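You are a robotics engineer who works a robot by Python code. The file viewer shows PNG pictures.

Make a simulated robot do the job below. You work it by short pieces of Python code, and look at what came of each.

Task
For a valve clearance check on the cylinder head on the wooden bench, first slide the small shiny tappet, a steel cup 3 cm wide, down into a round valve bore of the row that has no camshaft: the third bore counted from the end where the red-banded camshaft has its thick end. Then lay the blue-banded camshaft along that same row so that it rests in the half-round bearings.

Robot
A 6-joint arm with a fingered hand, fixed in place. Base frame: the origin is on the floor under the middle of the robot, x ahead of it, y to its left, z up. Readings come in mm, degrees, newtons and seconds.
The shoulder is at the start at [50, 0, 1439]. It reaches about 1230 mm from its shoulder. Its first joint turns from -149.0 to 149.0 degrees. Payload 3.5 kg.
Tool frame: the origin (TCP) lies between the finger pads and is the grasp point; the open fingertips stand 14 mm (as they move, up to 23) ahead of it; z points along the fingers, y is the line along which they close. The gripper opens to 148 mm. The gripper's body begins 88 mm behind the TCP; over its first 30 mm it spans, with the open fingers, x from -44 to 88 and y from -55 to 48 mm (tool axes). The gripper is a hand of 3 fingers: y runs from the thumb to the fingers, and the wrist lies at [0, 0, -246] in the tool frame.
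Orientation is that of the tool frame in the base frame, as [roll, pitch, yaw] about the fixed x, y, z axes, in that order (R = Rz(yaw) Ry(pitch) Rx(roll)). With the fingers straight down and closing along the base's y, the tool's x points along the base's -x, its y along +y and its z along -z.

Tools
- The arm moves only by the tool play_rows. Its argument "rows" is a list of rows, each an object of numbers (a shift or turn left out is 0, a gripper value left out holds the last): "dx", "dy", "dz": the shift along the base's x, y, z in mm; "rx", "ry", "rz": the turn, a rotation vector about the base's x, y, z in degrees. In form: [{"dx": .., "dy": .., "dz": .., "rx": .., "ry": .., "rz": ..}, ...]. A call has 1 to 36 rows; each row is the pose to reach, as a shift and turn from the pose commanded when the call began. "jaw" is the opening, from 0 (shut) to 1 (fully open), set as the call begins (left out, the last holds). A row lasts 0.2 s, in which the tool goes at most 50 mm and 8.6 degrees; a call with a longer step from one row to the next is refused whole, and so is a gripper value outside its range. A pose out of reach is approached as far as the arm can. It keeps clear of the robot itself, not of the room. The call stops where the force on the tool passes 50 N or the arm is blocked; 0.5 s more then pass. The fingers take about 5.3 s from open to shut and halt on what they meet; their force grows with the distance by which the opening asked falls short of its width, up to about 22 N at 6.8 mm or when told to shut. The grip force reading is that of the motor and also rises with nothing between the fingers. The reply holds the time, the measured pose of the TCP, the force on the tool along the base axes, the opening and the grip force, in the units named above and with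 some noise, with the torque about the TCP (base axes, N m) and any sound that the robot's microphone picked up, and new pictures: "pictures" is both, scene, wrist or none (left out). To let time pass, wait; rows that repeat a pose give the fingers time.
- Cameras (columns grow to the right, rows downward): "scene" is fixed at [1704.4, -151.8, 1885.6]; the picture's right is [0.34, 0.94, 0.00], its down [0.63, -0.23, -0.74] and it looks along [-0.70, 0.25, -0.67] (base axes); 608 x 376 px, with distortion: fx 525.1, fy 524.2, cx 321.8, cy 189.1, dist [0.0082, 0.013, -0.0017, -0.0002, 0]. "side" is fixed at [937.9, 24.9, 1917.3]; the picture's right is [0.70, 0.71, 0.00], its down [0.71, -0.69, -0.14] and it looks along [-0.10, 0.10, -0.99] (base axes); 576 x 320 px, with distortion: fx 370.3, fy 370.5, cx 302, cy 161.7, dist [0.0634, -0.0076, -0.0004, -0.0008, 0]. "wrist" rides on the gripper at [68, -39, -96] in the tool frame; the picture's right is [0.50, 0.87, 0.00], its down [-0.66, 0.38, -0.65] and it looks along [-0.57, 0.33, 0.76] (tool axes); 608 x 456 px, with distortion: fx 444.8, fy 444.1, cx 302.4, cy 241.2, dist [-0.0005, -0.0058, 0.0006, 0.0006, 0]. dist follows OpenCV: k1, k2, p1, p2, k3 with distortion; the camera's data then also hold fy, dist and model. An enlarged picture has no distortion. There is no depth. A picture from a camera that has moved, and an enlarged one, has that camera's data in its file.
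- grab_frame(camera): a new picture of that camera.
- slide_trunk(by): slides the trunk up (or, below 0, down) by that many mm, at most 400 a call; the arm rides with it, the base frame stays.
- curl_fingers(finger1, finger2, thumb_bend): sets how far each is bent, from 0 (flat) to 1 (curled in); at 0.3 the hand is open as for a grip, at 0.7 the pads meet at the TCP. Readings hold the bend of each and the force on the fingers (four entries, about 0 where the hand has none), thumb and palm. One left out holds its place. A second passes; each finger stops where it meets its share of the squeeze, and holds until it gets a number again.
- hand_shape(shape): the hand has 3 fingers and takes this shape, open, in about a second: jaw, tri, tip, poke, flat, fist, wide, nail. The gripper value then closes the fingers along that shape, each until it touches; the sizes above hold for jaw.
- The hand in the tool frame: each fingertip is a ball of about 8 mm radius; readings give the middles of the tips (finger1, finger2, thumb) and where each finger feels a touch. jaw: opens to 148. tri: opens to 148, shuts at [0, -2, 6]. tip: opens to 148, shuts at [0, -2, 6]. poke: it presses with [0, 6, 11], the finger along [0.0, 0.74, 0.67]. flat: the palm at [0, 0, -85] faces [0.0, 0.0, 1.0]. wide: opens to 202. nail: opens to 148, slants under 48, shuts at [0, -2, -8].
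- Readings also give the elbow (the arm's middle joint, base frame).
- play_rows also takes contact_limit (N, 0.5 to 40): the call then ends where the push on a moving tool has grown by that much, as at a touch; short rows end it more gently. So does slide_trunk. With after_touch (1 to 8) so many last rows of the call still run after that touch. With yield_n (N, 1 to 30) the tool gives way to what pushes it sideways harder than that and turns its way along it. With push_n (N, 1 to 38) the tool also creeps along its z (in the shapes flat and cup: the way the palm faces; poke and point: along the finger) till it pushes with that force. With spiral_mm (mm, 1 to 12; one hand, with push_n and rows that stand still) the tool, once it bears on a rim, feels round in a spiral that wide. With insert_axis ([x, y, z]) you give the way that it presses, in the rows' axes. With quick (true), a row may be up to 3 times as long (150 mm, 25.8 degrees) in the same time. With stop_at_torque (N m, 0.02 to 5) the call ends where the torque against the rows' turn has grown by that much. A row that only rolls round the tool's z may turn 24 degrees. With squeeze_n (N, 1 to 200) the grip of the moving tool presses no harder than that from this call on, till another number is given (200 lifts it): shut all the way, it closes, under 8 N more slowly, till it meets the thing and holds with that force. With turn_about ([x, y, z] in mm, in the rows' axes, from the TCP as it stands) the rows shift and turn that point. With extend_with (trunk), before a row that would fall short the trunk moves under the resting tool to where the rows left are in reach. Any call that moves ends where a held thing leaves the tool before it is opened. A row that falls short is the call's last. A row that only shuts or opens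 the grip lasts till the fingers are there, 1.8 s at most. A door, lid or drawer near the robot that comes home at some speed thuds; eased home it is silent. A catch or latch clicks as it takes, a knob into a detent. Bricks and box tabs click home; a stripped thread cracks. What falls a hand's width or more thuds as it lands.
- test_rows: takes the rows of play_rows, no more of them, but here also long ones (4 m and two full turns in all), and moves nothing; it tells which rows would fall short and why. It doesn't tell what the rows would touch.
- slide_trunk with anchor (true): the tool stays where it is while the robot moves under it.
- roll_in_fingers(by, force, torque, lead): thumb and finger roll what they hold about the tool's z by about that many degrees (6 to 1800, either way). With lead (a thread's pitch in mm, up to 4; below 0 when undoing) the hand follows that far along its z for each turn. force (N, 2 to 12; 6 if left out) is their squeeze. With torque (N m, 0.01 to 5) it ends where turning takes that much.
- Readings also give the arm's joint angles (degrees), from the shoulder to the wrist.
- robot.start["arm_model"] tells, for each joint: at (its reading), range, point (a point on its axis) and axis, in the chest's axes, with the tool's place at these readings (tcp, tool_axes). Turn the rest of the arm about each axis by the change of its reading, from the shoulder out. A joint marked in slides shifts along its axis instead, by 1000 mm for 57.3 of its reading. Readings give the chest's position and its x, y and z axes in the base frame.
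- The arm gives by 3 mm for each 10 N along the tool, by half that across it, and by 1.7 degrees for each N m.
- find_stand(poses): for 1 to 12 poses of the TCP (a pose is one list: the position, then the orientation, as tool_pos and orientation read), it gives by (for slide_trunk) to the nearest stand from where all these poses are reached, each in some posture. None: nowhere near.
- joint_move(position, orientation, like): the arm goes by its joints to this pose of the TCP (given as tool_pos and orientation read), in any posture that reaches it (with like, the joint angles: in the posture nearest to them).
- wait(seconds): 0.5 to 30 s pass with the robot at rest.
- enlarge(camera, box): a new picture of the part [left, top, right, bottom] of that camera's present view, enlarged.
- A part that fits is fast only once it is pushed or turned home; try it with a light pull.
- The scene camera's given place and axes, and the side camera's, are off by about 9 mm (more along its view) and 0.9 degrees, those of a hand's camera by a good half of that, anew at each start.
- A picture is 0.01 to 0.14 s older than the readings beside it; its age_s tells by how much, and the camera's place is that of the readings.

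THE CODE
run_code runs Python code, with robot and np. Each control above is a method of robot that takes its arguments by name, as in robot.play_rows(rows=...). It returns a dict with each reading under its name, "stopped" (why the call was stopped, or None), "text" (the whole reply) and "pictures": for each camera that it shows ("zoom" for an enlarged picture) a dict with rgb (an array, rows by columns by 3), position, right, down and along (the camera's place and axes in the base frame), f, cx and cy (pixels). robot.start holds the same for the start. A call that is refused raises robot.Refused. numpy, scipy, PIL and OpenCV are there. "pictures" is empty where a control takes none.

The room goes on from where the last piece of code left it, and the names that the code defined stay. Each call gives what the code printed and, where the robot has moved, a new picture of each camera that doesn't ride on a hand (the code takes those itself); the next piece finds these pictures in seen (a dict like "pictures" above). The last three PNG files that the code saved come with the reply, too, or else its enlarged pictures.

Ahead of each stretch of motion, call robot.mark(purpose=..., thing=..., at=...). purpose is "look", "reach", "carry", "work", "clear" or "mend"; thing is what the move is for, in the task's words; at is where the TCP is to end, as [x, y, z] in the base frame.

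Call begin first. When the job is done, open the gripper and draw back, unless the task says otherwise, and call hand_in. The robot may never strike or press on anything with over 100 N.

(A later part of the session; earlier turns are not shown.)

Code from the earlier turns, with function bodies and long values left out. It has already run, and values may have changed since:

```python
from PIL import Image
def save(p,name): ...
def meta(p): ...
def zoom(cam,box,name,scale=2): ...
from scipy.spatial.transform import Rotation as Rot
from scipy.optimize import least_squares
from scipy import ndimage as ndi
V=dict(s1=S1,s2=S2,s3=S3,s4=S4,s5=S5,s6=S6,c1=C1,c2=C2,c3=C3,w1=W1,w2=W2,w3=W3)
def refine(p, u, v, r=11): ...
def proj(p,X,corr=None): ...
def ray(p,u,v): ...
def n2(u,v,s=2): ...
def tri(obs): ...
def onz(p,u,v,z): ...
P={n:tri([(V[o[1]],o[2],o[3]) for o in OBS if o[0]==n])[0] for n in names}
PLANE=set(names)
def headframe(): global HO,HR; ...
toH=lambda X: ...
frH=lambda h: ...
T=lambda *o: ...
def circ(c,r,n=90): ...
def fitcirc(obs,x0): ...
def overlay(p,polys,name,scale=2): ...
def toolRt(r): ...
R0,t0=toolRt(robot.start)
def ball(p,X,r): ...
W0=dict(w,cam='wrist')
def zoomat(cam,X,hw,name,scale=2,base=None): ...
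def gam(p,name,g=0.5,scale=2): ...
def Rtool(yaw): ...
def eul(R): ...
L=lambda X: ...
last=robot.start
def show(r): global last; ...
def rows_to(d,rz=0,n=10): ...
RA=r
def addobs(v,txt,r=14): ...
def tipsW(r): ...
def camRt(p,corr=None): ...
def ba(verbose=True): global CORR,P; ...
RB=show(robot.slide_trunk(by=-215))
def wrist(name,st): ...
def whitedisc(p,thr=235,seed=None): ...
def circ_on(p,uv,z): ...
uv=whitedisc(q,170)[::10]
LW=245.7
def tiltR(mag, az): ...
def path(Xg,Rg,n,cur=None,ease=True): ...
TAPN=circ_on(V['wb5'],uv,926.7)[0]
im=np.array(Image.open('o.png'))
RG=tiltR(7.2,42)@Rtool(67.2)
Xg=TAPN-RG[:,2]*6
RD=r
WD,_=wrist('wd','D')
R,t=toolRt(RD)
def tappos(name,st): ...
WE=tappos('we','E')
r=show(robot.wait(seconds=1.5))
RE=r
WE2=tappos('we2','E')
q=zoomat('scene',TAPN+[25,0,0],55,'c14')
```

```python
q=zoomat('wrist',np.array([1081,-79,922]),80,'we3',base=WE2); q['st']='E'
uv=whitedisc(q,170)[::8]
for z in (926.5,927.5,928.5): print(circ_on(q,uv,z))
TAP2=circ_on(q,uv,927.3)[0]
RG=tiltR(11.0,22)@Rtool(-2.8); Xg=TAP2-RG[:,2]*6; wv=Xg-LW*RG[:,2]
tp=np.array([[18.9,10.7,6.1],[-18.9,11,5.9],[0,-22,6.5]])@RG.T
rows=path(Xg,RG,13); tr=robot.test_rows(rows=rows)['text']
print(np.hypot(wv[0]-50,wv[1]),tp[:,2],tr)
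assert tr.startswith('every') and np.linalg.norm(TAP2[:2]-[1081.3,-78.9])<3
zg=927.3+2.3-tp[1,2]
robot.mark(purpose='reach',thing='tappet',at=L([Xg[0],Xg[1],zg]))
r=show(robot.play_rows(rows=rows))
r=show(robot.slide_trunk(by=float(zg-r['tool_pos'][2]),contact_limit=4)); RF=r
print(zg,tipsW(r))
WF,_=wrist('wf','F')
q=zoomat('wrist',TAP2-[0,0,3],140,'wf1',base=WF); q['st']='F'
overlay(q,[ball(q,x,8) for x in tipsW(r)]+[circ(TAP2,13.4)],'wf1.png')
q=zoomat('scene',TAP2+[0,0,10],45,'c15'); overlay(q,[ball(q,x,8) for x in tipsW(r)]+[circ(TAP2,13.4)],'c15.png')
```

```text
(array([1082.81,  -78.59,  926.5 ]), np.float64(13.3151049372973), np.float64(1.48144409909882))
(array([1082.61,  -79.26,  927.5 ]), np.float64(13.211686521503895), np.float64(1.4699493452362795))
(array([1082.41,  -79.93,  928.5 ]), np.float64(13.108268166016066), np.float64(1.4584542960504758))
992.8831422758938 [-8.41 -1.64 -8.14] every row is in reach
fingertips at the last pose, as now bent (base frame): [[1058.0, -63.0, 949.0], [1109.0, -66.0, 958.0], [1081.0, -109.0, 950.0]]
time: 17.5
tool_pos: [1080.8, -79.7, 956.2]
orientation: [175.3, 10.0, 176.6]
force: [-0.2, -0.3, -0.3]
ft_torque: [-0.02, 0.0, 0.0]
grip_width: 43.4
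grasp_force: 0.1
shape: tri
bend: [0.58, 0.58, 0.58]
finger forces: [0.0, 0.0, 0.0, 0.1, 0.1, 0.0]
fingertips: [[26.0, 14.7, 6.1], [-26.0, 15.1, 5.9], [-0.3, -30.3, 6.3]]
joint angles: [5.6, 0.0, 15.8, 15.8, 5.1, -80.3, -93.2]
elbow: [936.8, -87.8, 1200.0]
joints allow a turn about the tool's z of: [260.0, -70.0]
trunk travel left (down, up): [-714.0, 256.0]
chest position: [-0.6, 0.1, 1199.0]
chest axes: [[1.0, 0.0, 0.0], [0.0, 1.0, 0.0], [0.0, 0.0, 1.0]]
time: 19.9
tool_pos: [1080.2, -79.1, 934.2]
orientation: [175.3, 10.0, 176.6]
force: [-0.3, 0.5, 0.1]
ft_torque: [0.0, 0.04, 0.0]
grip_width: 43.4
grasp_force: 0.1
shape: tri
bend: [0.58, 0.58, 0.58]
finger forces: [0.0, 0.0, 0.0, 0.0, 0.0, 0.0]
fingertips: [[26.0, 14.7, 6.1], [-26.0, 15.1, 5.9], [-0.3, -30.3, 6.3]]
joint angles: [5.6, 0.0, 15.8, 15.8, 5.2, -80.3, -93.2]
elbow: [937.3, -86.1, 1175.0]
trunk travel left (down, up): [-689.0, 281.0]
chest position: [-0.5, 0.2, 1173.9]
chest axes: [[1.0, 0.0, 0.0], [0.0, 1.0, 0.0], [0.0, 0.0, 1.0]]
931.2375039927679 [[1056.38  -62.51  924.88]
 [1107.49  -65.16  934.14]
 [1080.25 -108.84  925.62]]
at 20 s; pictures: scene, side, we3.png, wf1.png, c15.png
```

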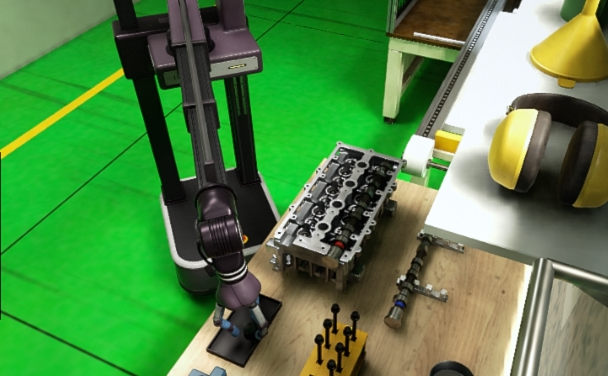

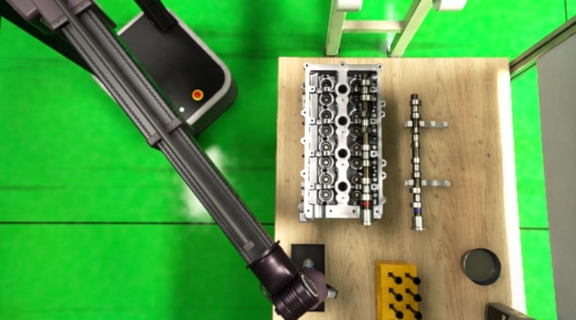

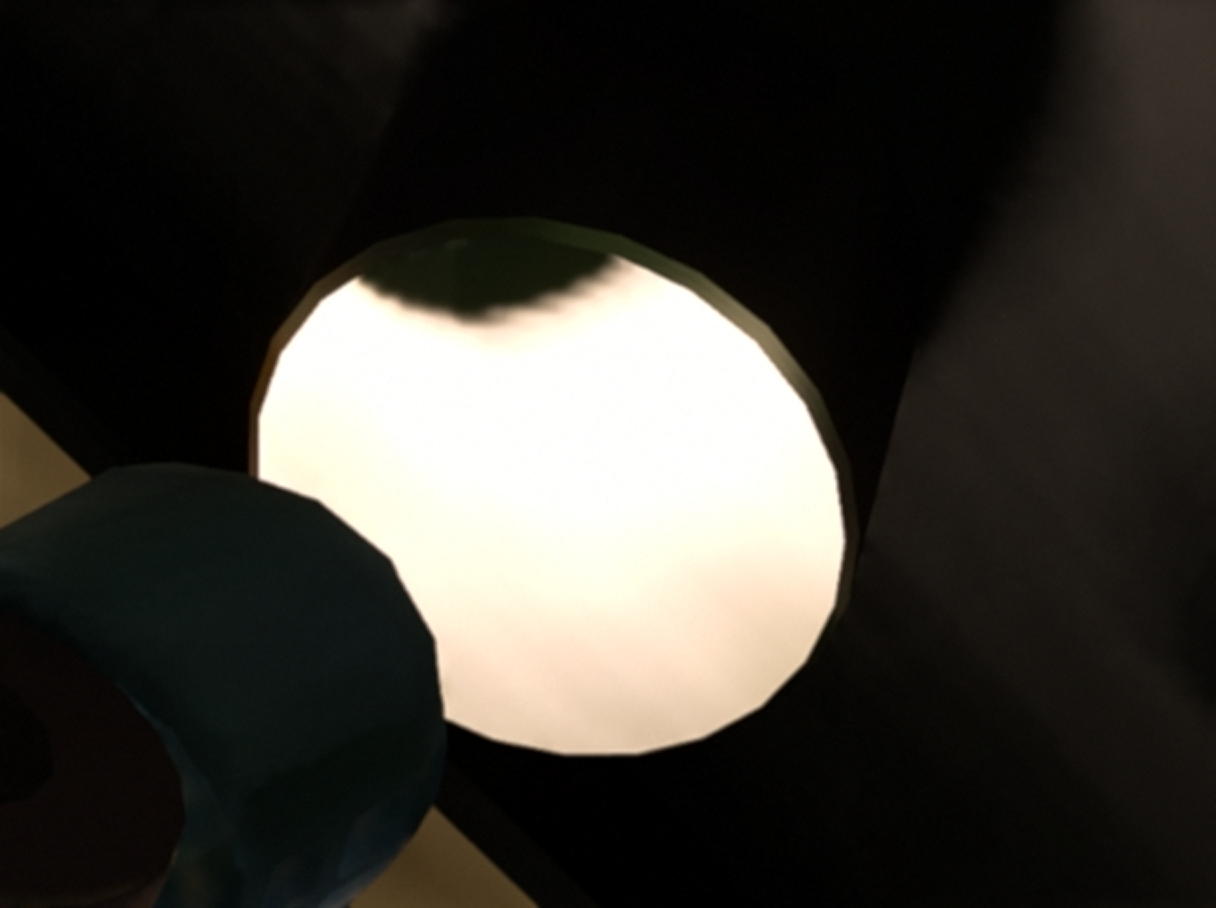

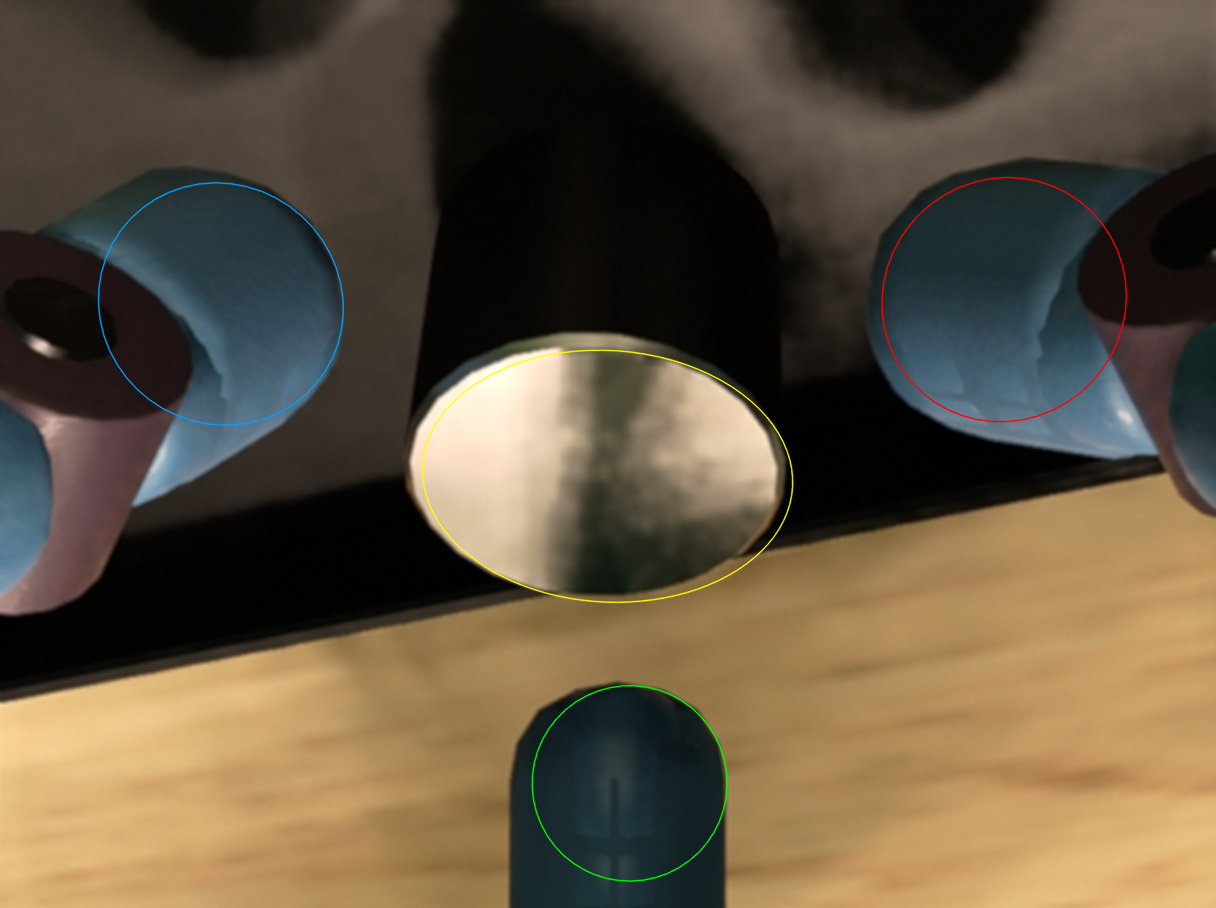

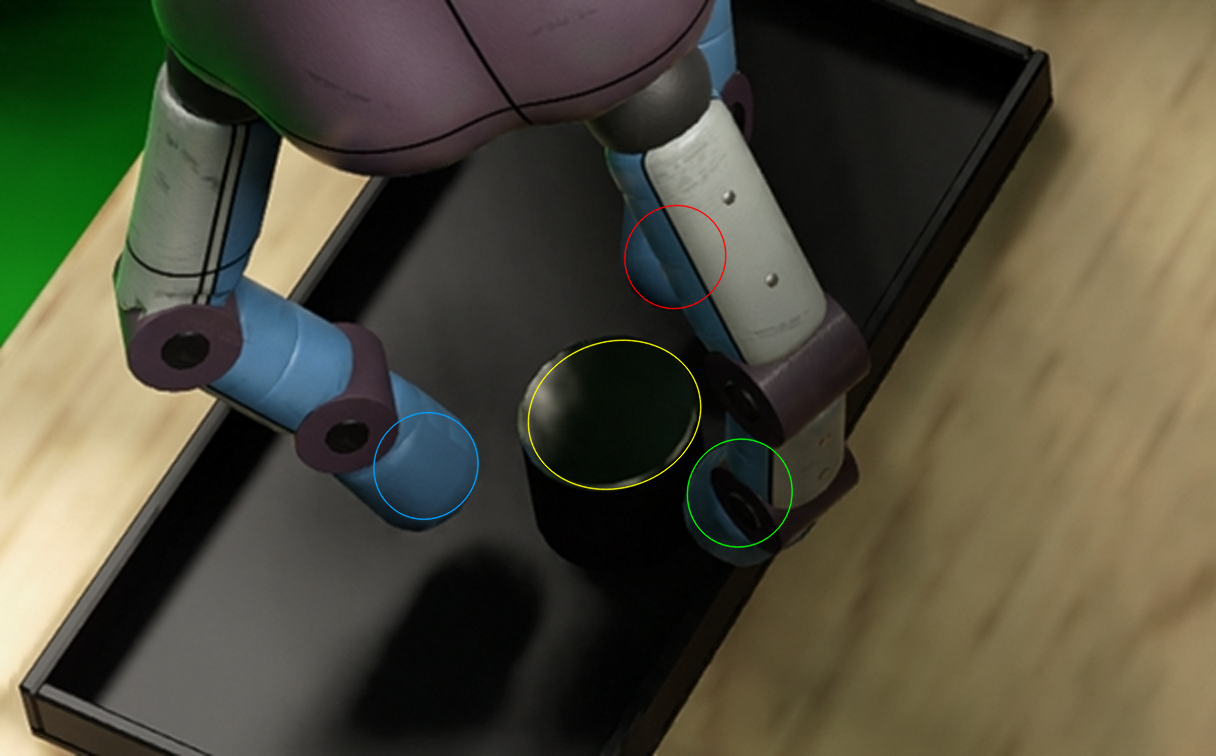

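```python
Rc0=camRt(W0); Rc0=W0['_R']; CT_R=R0.T@Rc0; CT_t=R0.T@(np.array(W0['position'])-t0); print(CT_t)
def tool_from_cam(p):
    camRt(p); R=p['_R']@CT_R.T; return R,np.array(p['position'])-R@CT_t
for k,rr in (('wa',RA),('wb4',RB),('we2',RE),('we3',RE),('wf',RF),('wf1',RF)):
    R,t=tool_from_cam(V[k]); print(k,t,np.array(eul(R)),rr['tool_pos'],'wrist-chest',(t-LW*R[:,2])[2]-rr['chest position'][2])
WF2,_=wrist('wf2','F'); R,t=tool_from_cam(WF2); print(t,np.array(eul(R)))
q=zoomat('wrist',TAP2-[0,0,8],90,'wf3',base=WF2); q['st']='F'; gam(q,'wf3.png',.5)
```

```text
[ 68.1 -38.9 -96.3]
wa [1000.93  -52.31 1193.93] [ 179.78   -0.27 -112.88] [1000.5, -52.7, 1192.7] wrist-chest 0.12368615946525097
wb4 [999.93 -51.07 979.89] [ 179.86   -0.34 -112.9 ] [1000.3, -52.4, 978.4] wrist-chest 1.9809173921632919
we2 [1062.24  -72.83  956.87] [-176.69    6.73 -112.64] [1061.0, -73.8, 955.8] wrist-chest 0.9730403639807719
we3 [1062.24  -72.83  956.87] [-176.69    6.73 -112.64] [1061.0, -73.8, 955.8] wrist-chest 0.9730403639807719
wf [1082.11  -79.75  933.61] [175.27  10.03 176.64] [1080.2, -79.1, 934.2] wrist-chest 0.8349632099846076
wf1 [1082.11  -79.75  933.61] [175.27  10.03 176.64] [1080.2, -79.1, 934.2] wrist-chest 0.8349632099846076
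[1082.11  -79.75  933.61] [175.27  10.03 176.64]
at 20 s; pictures: wf3.png
```

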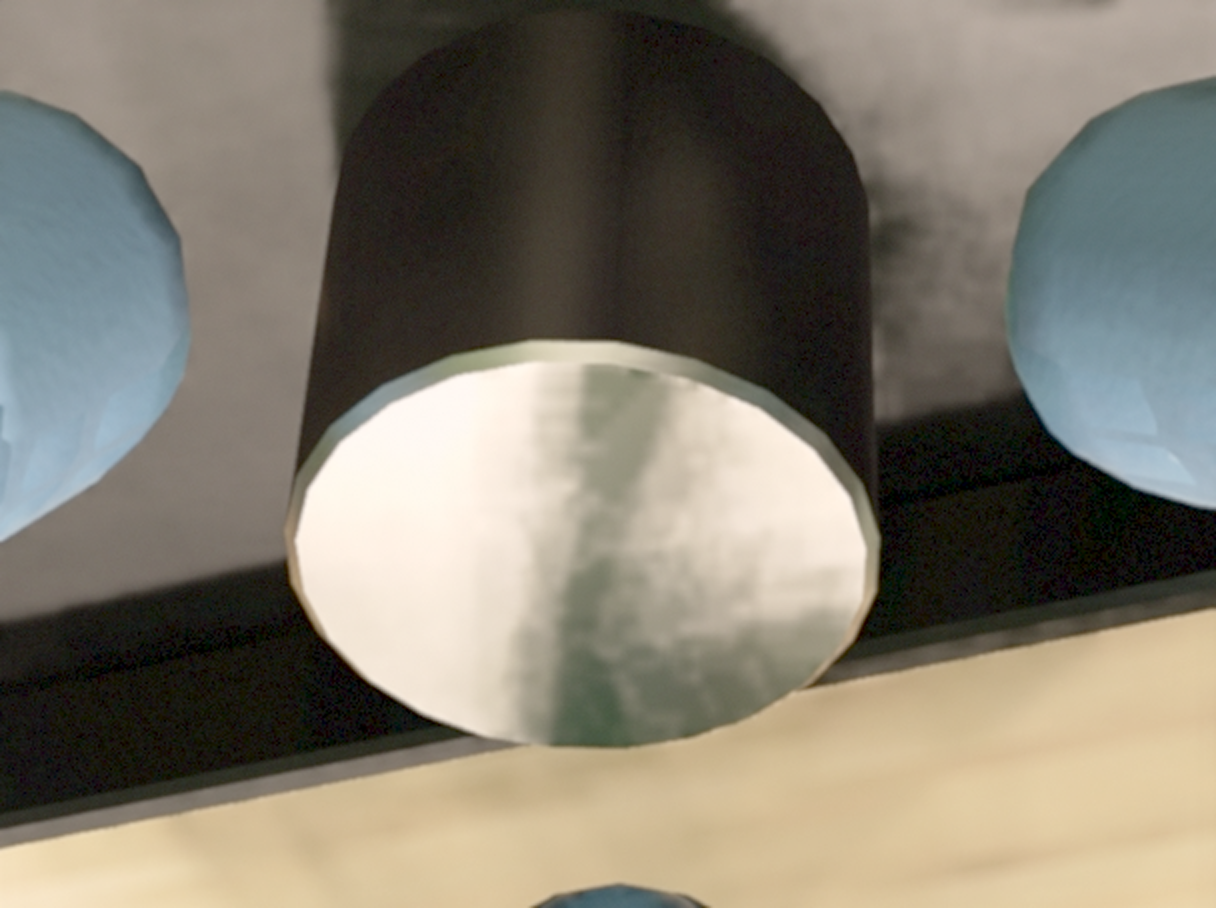

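```python
r=show(robot.slide_trunk(by=-3))
r=show(robot.play_rows(rows=[{}]*2,jaw=0,squeeze_n=7)); RGp=r
print(tipsW(r))
WG,_=wrist('wg','G')
q=zoomat('wrist',TAP2-[0,0,8],90,'wg1',base=WG); q['st']='G'; gam(q,'wg1.png',.5)
q=zoomat('scene',TAP2+[0,0,10],45,'c16'); gam(q,'c16.png',.6)
```

```text
time: 20.6
tool_pos: [1081.0, -78.4, 928.4]
orientation: [175.3, 10.0, 176.6]
force: [0.5, 0.3, -0.5]
ft_torque: [0.03, 0.01, 0.0]
grip_width: 43.4
grasp_force: 0.0
shape: tri
bend: [0.58, 0.58, 0.58]
finger forces: [0.0, 0.0, 0.1, 0.0, 0.0, 0.0]
fingertips: [[26.0, 14.7, 6.1], [-26.0, 15.1, 5.9], [-0.3, -30.3, 6.3]]
joint angles: [5.6, 0.0, 15.8, 15.8, 5.2, -80.3, -93.2]
elbow: [939.1, -87.2, 1169.5]
trunk travel left (down, up): [-686.0, 284.0]
chest position: [-0.1, 0.1, 1171.7]
chest axes: [[1.0, 0.0, 0.0], [0.0, 1.0, 0.0], [0.0, 0.0, 1.0]]
time: 22.1
tool_pos: [1081.0, -78.4, 928.3]
orientation: [175.3, 9.9, 176.6]
force: [0.3, -0.2, 0.5]
mean force: [-0.15, -0.06, 0.14]
ft_torque: [0.0, 0.02, 0.01]
grip_width: 24.6
grasp_force: 7.2
shape: tri
bend: [0.64, 0.64, 0.63]
finger forces: [5.7, 6.5, 0.0, 0.0, 6.1, 0.0]
fingertips: [[16.9, 9.8, 6.1], [-16.7, 10.2, 6.3], [0.0, -19.0, 4.9]]
touch: [[11.9, 7.0, 5.7], [-12.0, 7.0, 4.6], [0.9, -14.0, 6.4]]
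joint angles: [5.6, 0.0, 15.8, 15.8, 5.2, -80.3, -93.2]
elbow: [939.1, -87.2, 1169.5]
joints allow a turn about the tool's z of: [260.0, -70.0]
trunk travel left (down, up): [-686.0, 284.0]
chest position: [0.0, 0.1, 1171.6]
chest axes: [[1.0, 0.0, -0.0001], [0.0, 1.0, 0.0], [0.0001, 0.0, 1.0]]
[[1065.9   -67.22  920.2 ]
 [1098.99  -68.77  925.81]
 [1081.01  -96.97  921.96]]
at 22 s; pictures: scene, side, wg1.png, c16.png
```

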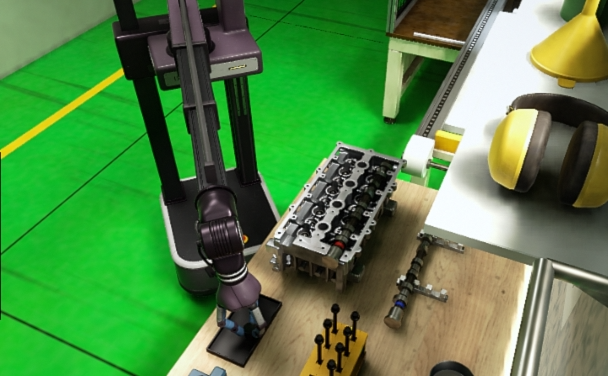

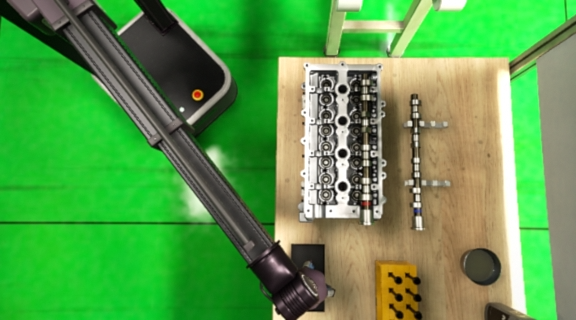

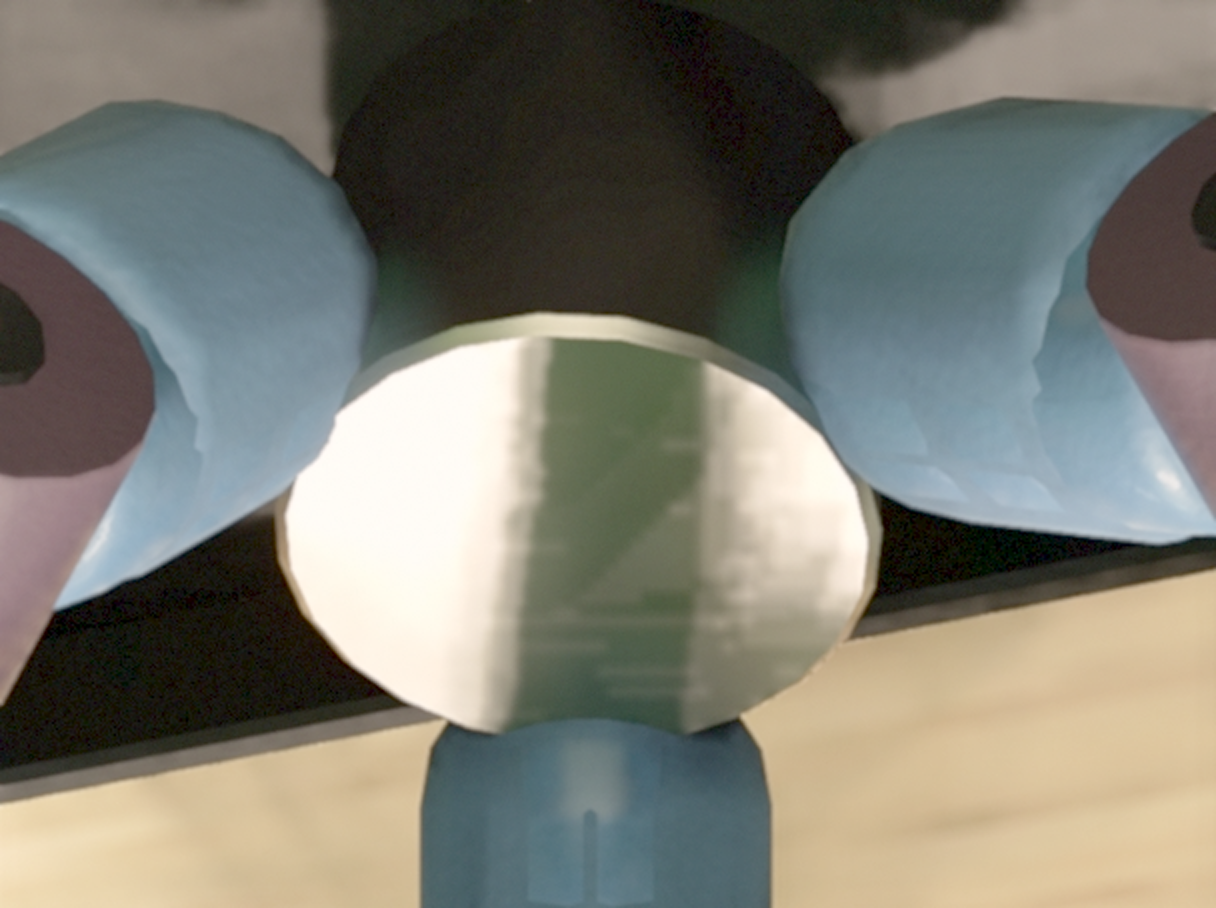

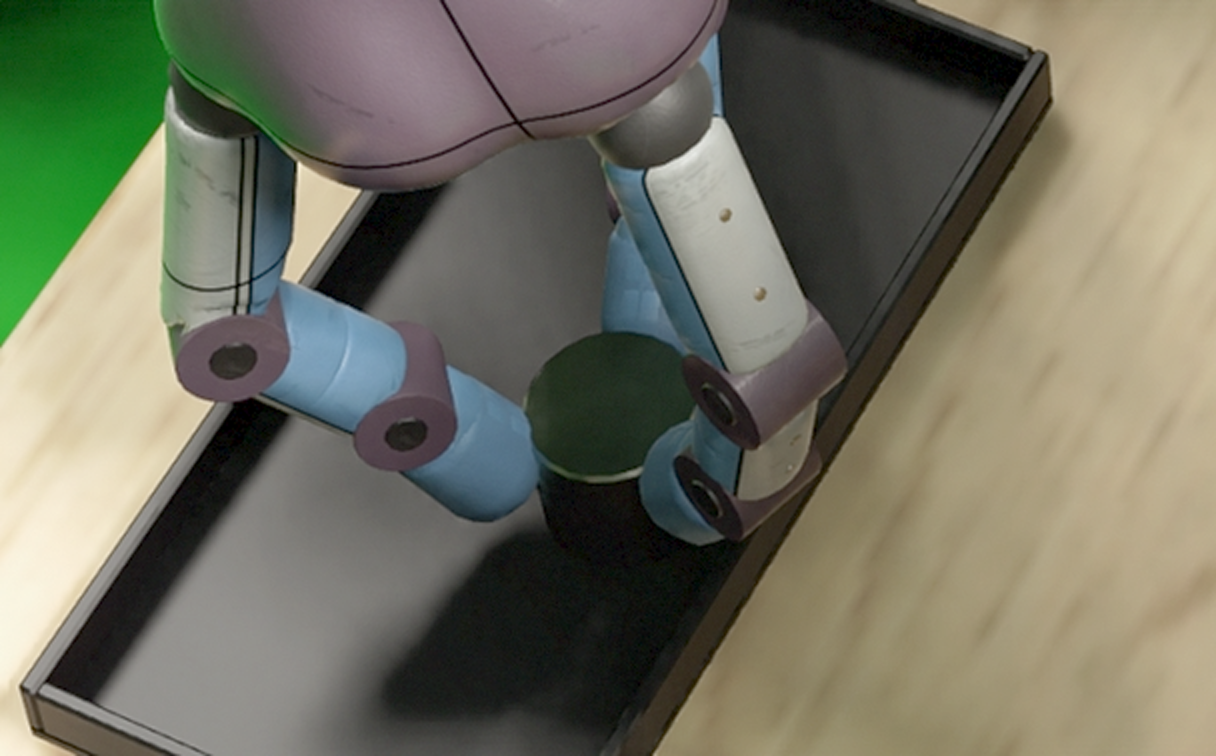

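```python
BORE=np.array([18.0,-19.0,-21.0])
robot.mark(purpose='carry',thing='tappet',at=L(frH(BORE+[0,0,28])))
r=show(robot.slide_trunk(by=148)); RH=r
WH,_=wrist('wh','H')
R,t=toolRt(r)
q=zoomat('wrist',t+R[:,2]*3-[0,0,10],95,'wh1',base=WH); q['st']='H'; gam(q,'wh1.png',.6)
q=zoomat('scene',t+[0,0,-5],45,'c17'); gam(q,'c17.png',.7)
```

```text
time: 24.3
tool_pos: [1080.8, -79.4, 1076.6]
orientation: [175.3, 10.0, 176.6]
force: [0.3, -0.2, -0.1]
ft_torque: [-0.01, 0.01, 0.03]
grip_width: 24.4
grasp_force: 7.0
shape: tri
bend: [0.64, 0.64, 0.63]
finger forces: [5.7, 6.0, 0.0, 0.0, 6.2, 0.1]
fingertips: [[16.9, 9.8, 6.1], [-16.7, 10.2, 6.3], [0.0, -19.0, 4.9]]
touch: [[12.7, 7.2, 5.9], [-11.9, 7.7, 5.0], [1.2, -14.6, 6.7]]
joint angles: [5.6, 0.0, 15.8, 15.8, 5.2, -80.3, -93.2]
elbow: [937.7, -85.6, 1318.4]
trunk travel left (down, up): [-834.0, 136.0]
chest position: [0.3, 0.6, 1318.7]
chest axes: [[1.0, 0.0, 0.0], [0.0, 1.0, 0.0], [0.0, 0.0, 1.0]]
at 24 s; pictures: scene, side, wh1.png, c17.png
```

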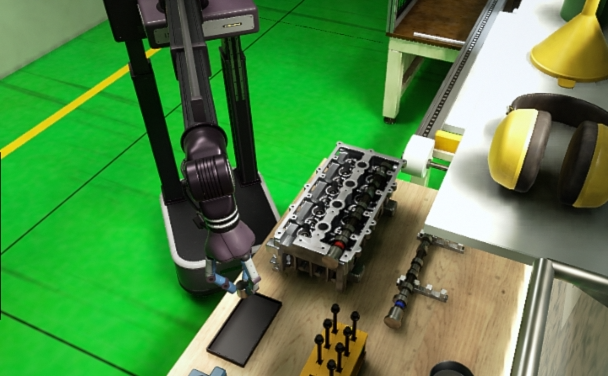

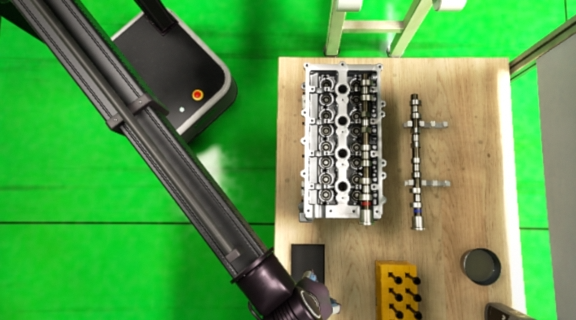

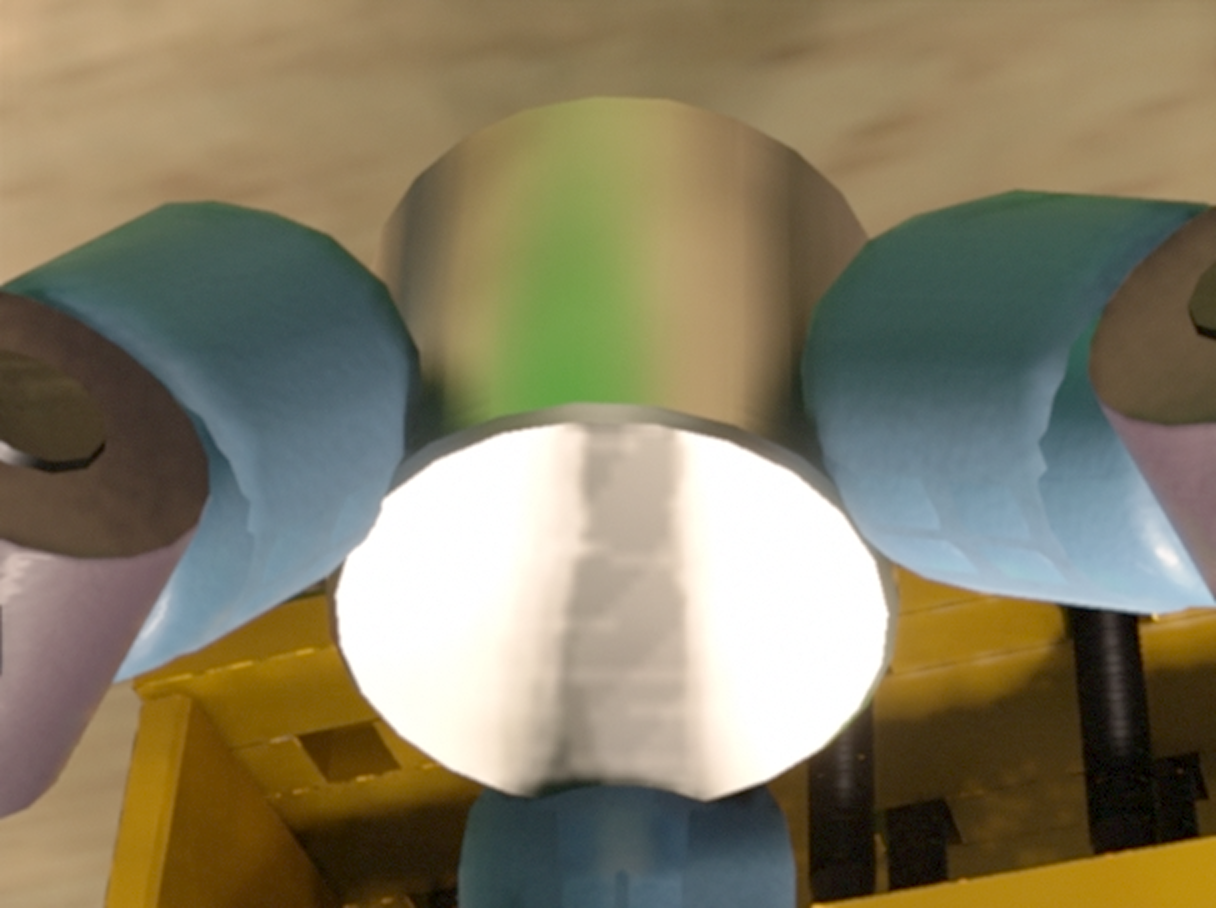

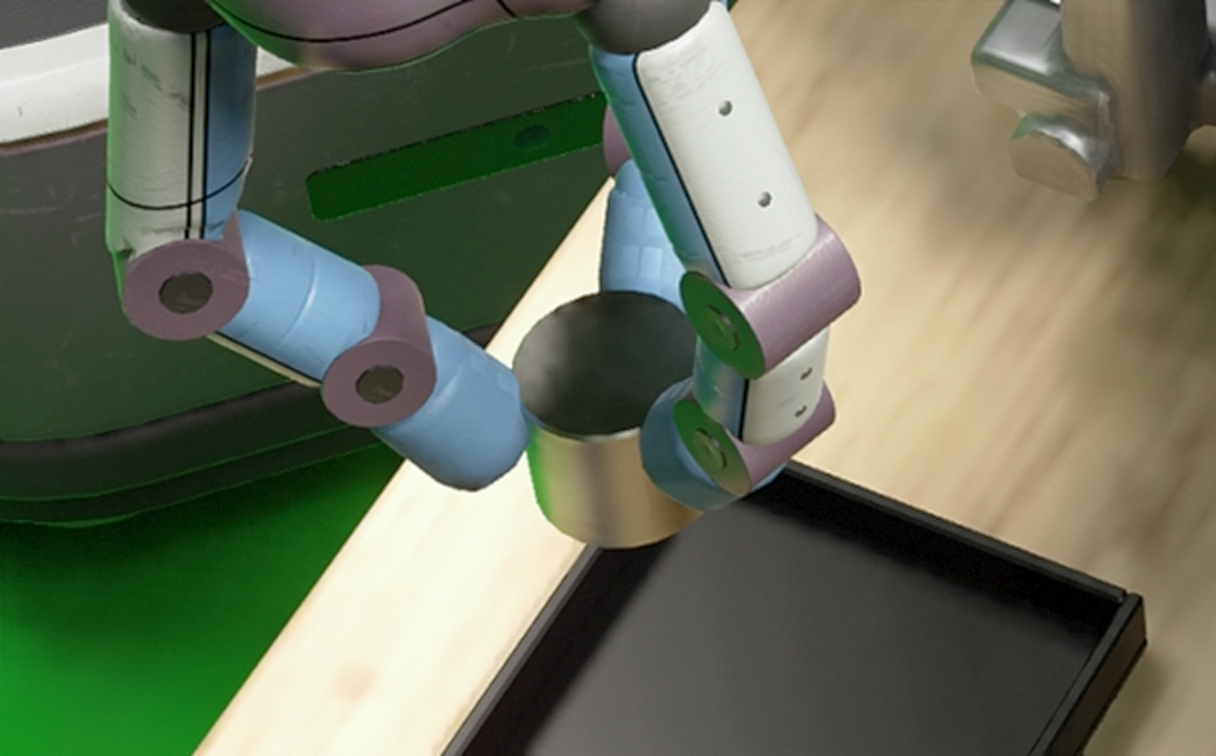

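```python
def basis(ax):
    e1=np.cross([0,1,0],ax); e1/=np.linalg.norm(e1); return e1,np.cross(ax,e1)
def ring(c,ax,r,n=180):
    e1,e2=basis(ax); a=np.linspace(0,2*np.pi,n); return c+r*(np.outer(np.cos(a),e1)+np.outer(np.sin(a),e2))
def axis_of(tx,ty):
    a=np.array([np.tan(np.radians(tx)),np.tan(np.radians(ty)),1]); return a/np.linalg.norm(a)
def curves(p,c,ax,sh):
    Rt,Ro,hc,H=sh; t=camRt(p)[1]; d=t-c; d=d-ax*(d@ax); D=np.linalg.norm(d); d/=D; s=np.cross(ax,d); ca=Ro/D; sa=np.sqrt(1-ca*ca)
    sides=[np.array([c+Ro*(ca*d+k*sa*s)-ax*h for h in np.linspace(hc,H,20)]) for k in(1,-1)]
    return dict(top=[ring(c,ax,Rt)],ch=[ring(c-ax*hc,ax,Ro)],bot=[ring(c-ax*H,ax,Ro)],side=sides)
def sdist(polys,pts):
    best=None
    for uv in polys:
        a,b=uv[:-1],uv[1:]; d=b-a; l=np.linalg.norm(d,axis=1); d=d/l[:,None]
        w_=pts[:,None]-a[None]; tt=np.clip((w_*d).sum(2),0,l); e=np.linalg.norm(w_-tt[...,None]*d,axis=2); i=e.argmin(1); k=np.arange(len(pts))
        nn=np.stack([-d[i,1],d[i,0]],1); cur=(e[k,i],(w_[k,i]*nn).sum(1),nn)
        if best is None: best=cur
        else:
            m=cur[0]<best[0]; best=(np.where(m,cur[0],best[0]),np.where(m,cur[1],best[1]),np.where(m[:,None],cur[2],best[2]))
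    return best[1],best[2]
def pts2(d): return {k:(np.array(v,float).reshape(-1,2)+.5)/2-.5 for k,v in d.items()}
def cres(p,pts,c,ax,sh):
    cv=curves(p,c,ax,sh); return np.concatenate([sdist([proj(p,x) for x in cv[k]],v)[0] for k,v in pts.items()])
def snap(p,pts,c,ax,sh,rng=2.0):
    cv=curves(p,c,ax,sh); im=ndi.gaussian_filter((p['rgb']/255.)**(1.0),(0.6,0.6,0)); out={}
    for k,v in pts.items():
        _,nn=sdist([proj(p,x) for x in cv[k]],v); o=[]
        for x,n_ in zip(v,nn):
            s=np.arange(-rng-1,rng+1.01,.1); tg=np.array([n_[1],-n_[0]]); pr=0
            for j in range(-3,4):
                xy=x+np.outer(s,n_)+j*tg; pr=pr+np.stack([ndi.map_coordinates(im[...,ch],[xy[:,1],xy[:,0]],order=1) for ch in range(3)],1)
            g=np.linalg.norm(pr[20:]-pr[:-20],axis=1); o.append(x+n_*s[10:-10][ndi.gaussian_filter1d(g,3).argmax()])
        out[k]=np.array(o)
    return out
def fitcyl(data,x0,sh,fixax=False,dosnap=True):
    for it in range(2):
        def res(x):
            r=[cres(V[v],pt,x[:3],axis_of(*x[3:5]),sh) for v,pt in data.items()]
            if fixax: r.append(x[3:5]*20)
            return np.concatenate(r)
        s=least_squares(res,x0,loss='soft_l1',f_scale=1.); x0=s.x
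        if it==0 and dosnap: data={v:snap(V[v],pt,x0[:3],axis_of(*x0[3:5]),sh) for v,pt in data.items()}
    sd=np.sqrt(np.diag(np.linalg.inv(s.jac.T@s.jac)))*np.std(s.fun)
    print('cyl',s.x,'sd',sd,'rms',round(np.std(s.fun),2)); return s.x,data
def showcyl(v,x,sh,extra=[],g=.6):
    cv=curves(V[v],x[:3],axis_of(*x[3:5]),sh); p=dict(V[v]); p['rgb']=(255*(p['rgb']/255.)**g).astype(np.uint8)
    overlay(p,sum(cv.values(),[])+extra,v+'.png')
D_wf3=pts2(dict(top=[296,535,312,480,360,425,440,382,540,363,660,368,760,407,835,475,866,545,835,655,770,705,680,738,600,746,500,738,410,705,335,645],ch=[345,417,430,367,540,341,660,346,770,392,850,470,878,550,287,545],bot=[355,130,400,70,470,30,640,15,740,42,810,100,855,165],side=[330,240,315,340,303,430,870,240,873,340,875,440]))
D_wb5=pts2(dict(top=[288,330,305,250,350,197,430,153,530,150,610,177,700,235,780,325,813,440,795,575,720,645,610,668,500,645,400,578,325,485],ch=[440,136,530,138,620,168,715,232,795,325,826,450],bot=[530,42,580,21,640,17,720,35,800,80,905,400,917,350],side=[420,127,470,82,870,462,845,505]))
SH=[13.3,13.85,.7,25]
xf,Df=fitcyl({'wf3':D_wf3},[*TAP2,0,0],SH); xb,Db=fitcyl({'wb5':D_wb5},[*TAPN,0,0],SH)
def res(x):
    sh=[13.3,*x[6:9]]; return np.concatenate([cres(V['wf3'],Df['wf3'],x[:3],axis_of(0,0),sh),cres(V['wb5'],Db['wb5'],x[3:6],axis_of(0,0),sh)])
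s=least_squares(res,[*xf[:3],*xb[:3],*SH[1:]],loss='soft_l1'); print(s.x,np.std(s.fun)); SH=[13.3,*s.x[6:9]]
xf,_=fitcyl(Df,xf,SH,dosnap=False); xb,_=fitcyl(Db,xb,SH,dosnap=False)
D_wh1=pts2(dict(top=[335,600,343,565,400,483,450,453,500,435,550,424,700,433,760,457,820,497,875,565,888,620,865,690,820,745,760,785,490,787,430,755,375,705,345,655],ch=[450,434,520,411,600,403,680,412,760,438,800,460],bot=[395,215,425,173,470,135,530,107,620,97,700,109,770,137,820,175,855,217]))
D_c17=pts2(dict(ch=[513,362,522,335,545,311,580,295,630,293,665,303],bot=[545,512,570,535,610,548,650,544,685,524],side=[531,470,534,490],top=[560,429,600,435,630,430]))
xh,Dh=fitcyl({'wh1':D_wh1},[1082,-79,1075,0,0],SH)
xc,Dc=fitcyl({'c17':D_c17},[1082,-79,1075,0,0],SH)
showcyl('wf3',xf,SH);showcyl('wh1',xh,SH);showcyl('c17',xc,SH)
R,t=tool_from_cam(V['wh1']); print(t,'in tool',R.T@(xh[:3]-t),R.T@axis_of(*xh[3:]))
```

```text
cyl [1083.94  -79.63  926.09   -1.15   -0.33] sd [0.31 0.13 0.37 0.32 0.25] rms 1.37
cyl [1060.3   -73.72  927.76   -0.61   -0.43] sd [0.1  0.1  0.29 0.22 0.17] rms 1.06
[1083.19  -79.96  926.76 1060.15  -73.92  928.2    13.84    0.69   23.73] 0.8398714677355864
cyl [1083.18  -79.95  926.76   -0.1     0.13] sd [0.07 0.03 0.08 0.07 0.07] rms 0.52
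cyl [1060.14  -73.88  928.17   -0.11    0.17] sd [0.1  0.09 0.28 0.22 0.16] rms 1.03
cyl [1081.14  -78.59 1075.34   -2.9    -0.84] sd [0.06 0.03 0.07 0.06 0.08] rms 0.43
cyl [1085.45  -79.81 1081.08   -3.49   -1.77] sd [0.96 0.13 1.24 0.21 0.28] rms 0.28
[1080.5   -79.22 1077.62] in tool [-0.2   0.47  2.4 ] [-0.12  0.07 -0.99]
at 24 s; pictures: wf3.png, wh1.png, c17.png
```

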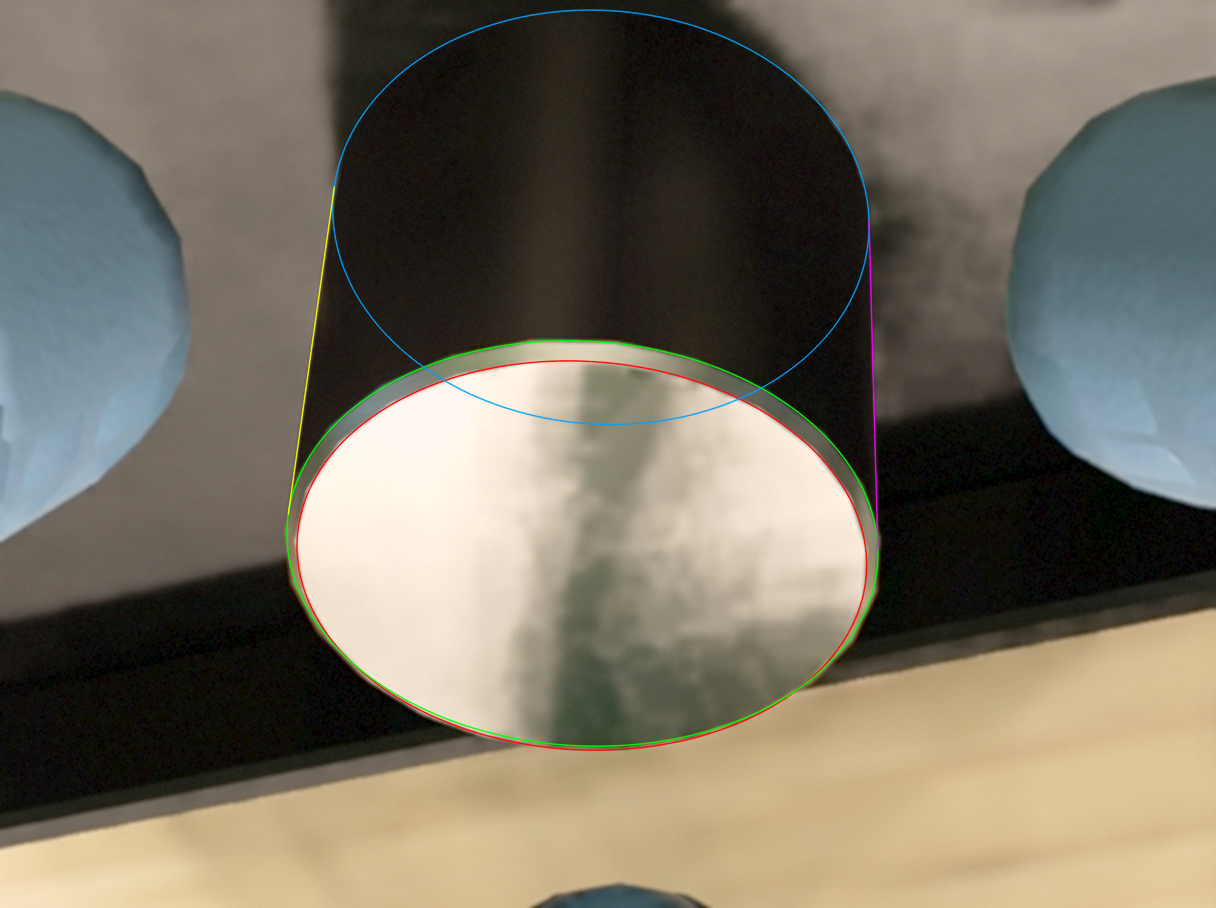

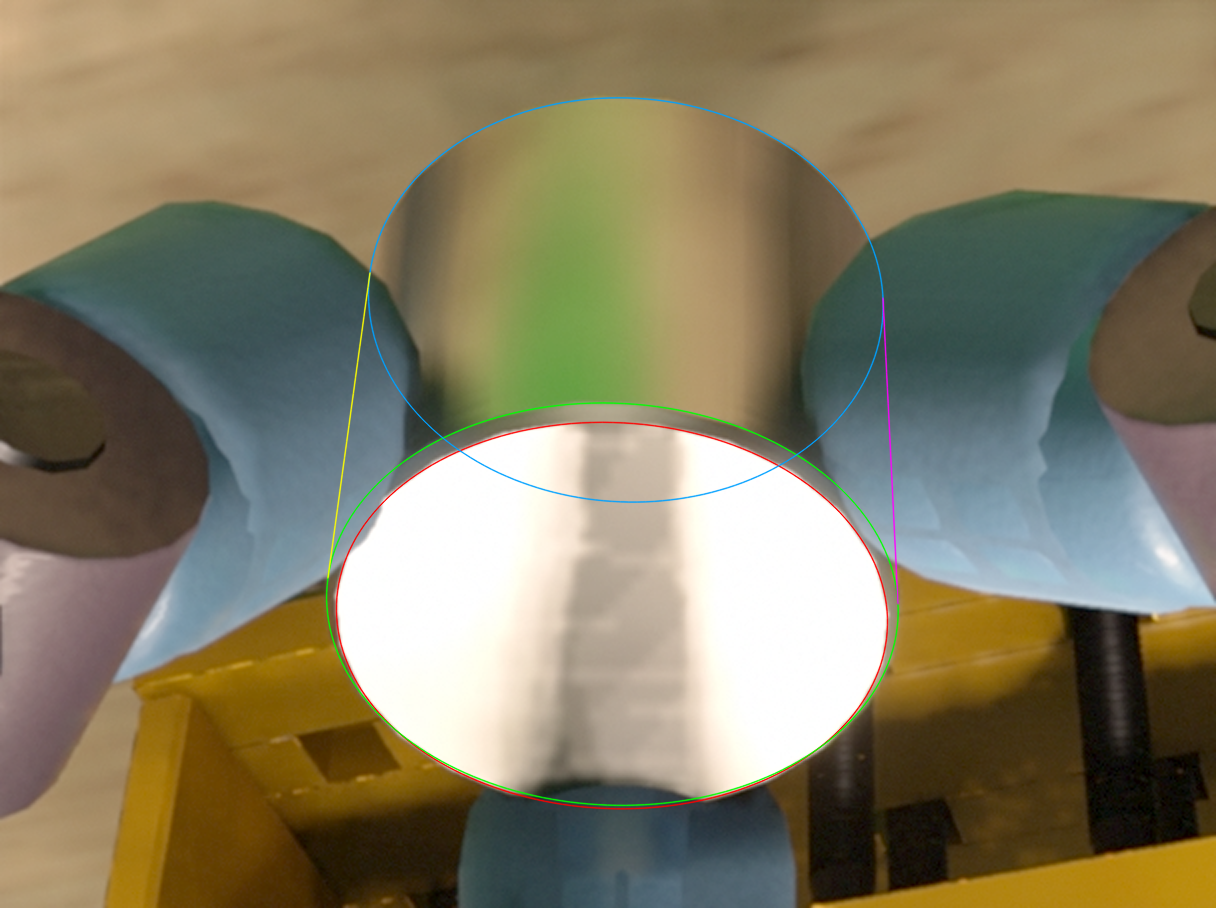

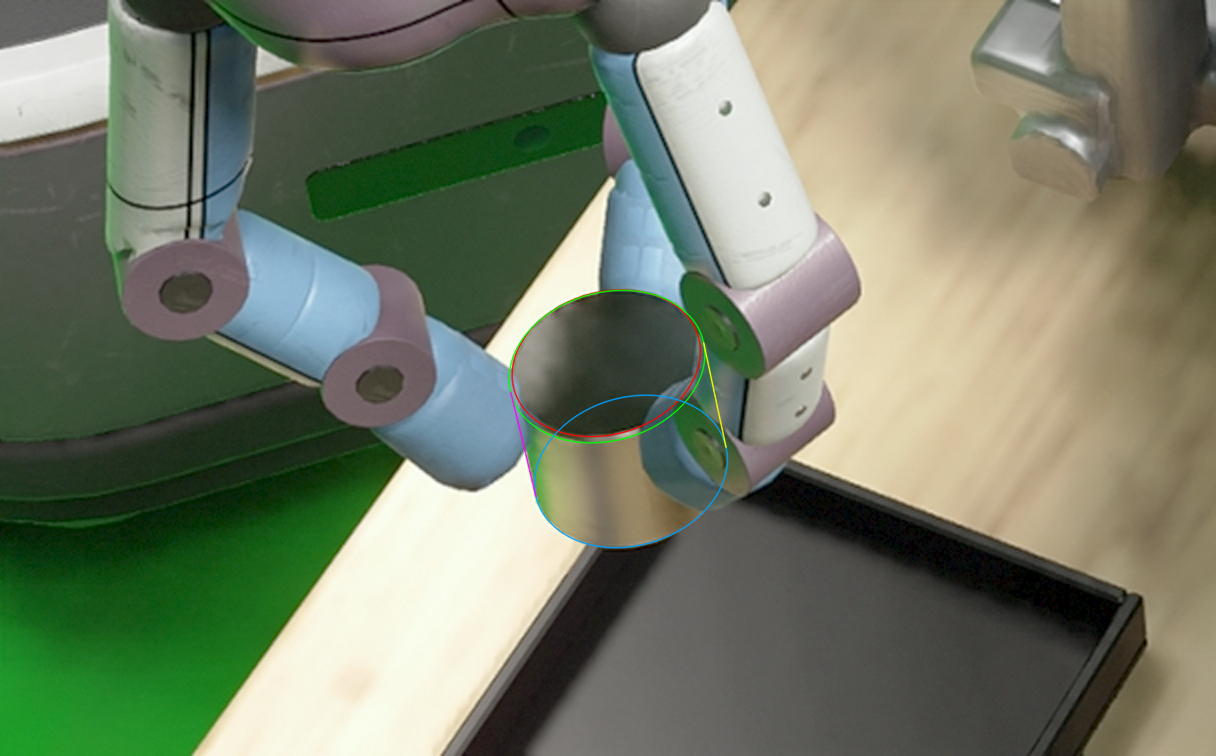

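```python
Rc,tc=tool_from_cam(V['wh1']); TT=Rc.T@(xh[:3]-tc); TA=Rc.T@axis_of(*xh[3:])
def align(a,b):
    v=np.cross(a,b); n=np.linalg.norm(v); return Rot.from_rotvec(v/n*np.arctan2(n,a@b)).as_matrix()
R,t=toolRt(last); R1=align(R@TA,np.array([0,0,1.]))@R
f2=R1@(np.array(last['fingertips'][1])-TT); dy=93-np.degrees(np.arctan2(f2[1],f2[0]))
RB3=Rot.from_euler('z',dy,degrees=True).as_matrix()@R1
Xg=frH(BORE)-RB3@TT; rows=path(Xg,RB3,16); tr=robot.test_rows(rows=rows)['text']; print(dy,Xg,tr)
assert tr.startswith('every')
r=show(robot.play_rows(rows=rows)); RI=r
WI,_=wrist('wi','I')
R,t=toolRt(r)
q=zoomat('wrist',t+R[:,2]*3-[0,0,22],150,'wi1',base=WI); q['st']='I'; gam(q,'wi1.png',.7)
overlay(WI,[P[n] for n in sorted(PLANE)]+[circ(frH(BORE),14.2)],'wi.png')
q=zoomat('scene',frH(BORE+[0,0,30]),48,'c18'); gam(q,'c18.png',.7)
```

```text
65.55960264904249 [ 884.88  149.83 1015.42] every row is in reach
fingertips at the last pose, as now bent (base frame): [[868.0, 140.0, 1069.0], [884.0, 170.0, 1073.0], [902.0, 142.0, 1070.0]]
time: 27.8
tool_pos: [885.9, 149.2, 1076.1]
orientation: [176.1, 7.2, -117.6]
force: [-0.4, 0.3, -1.0]
ft_torque: [-0.01, 0.01, -0.01]
grip_width: 24.4
grasp_force: 6.7
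shape: tri
bend: [0.64, 0.64, 0.63]
finger forces: [6.1, 5.5, 0.0, 0.1, 6.6, 0.0]
fingertips: [[17.0, 9.2, 6.0], [-16.7, 10.2, 6.3], [0.3, -19.8, 4.7]]
touch: [[11.8, 6.8, 5.6], [-12.5, 5.8, 5.0], [0.8, -13.9, 5.9]]
joint angles: [-7.8, 0.0, 11.6, 11.6, 8.1, -89.1, -144.9]
elbow: [787.3, 100.1, 1320.8]
joints allow a turn about the tool's z of: [310.0, -20.0]
trunk travel left (down, up): [-834.0, 136.0]
chest position: [0.0, 1.0, 1319.9]
chest axes: [[1.0, 0.0, 0.0], [0.0, 1.0, -0.0001], [0.0, 0.0001, 1.0]]
at 28 s; pictures: scene, side, wi1.png, wi.png, c18.png
```

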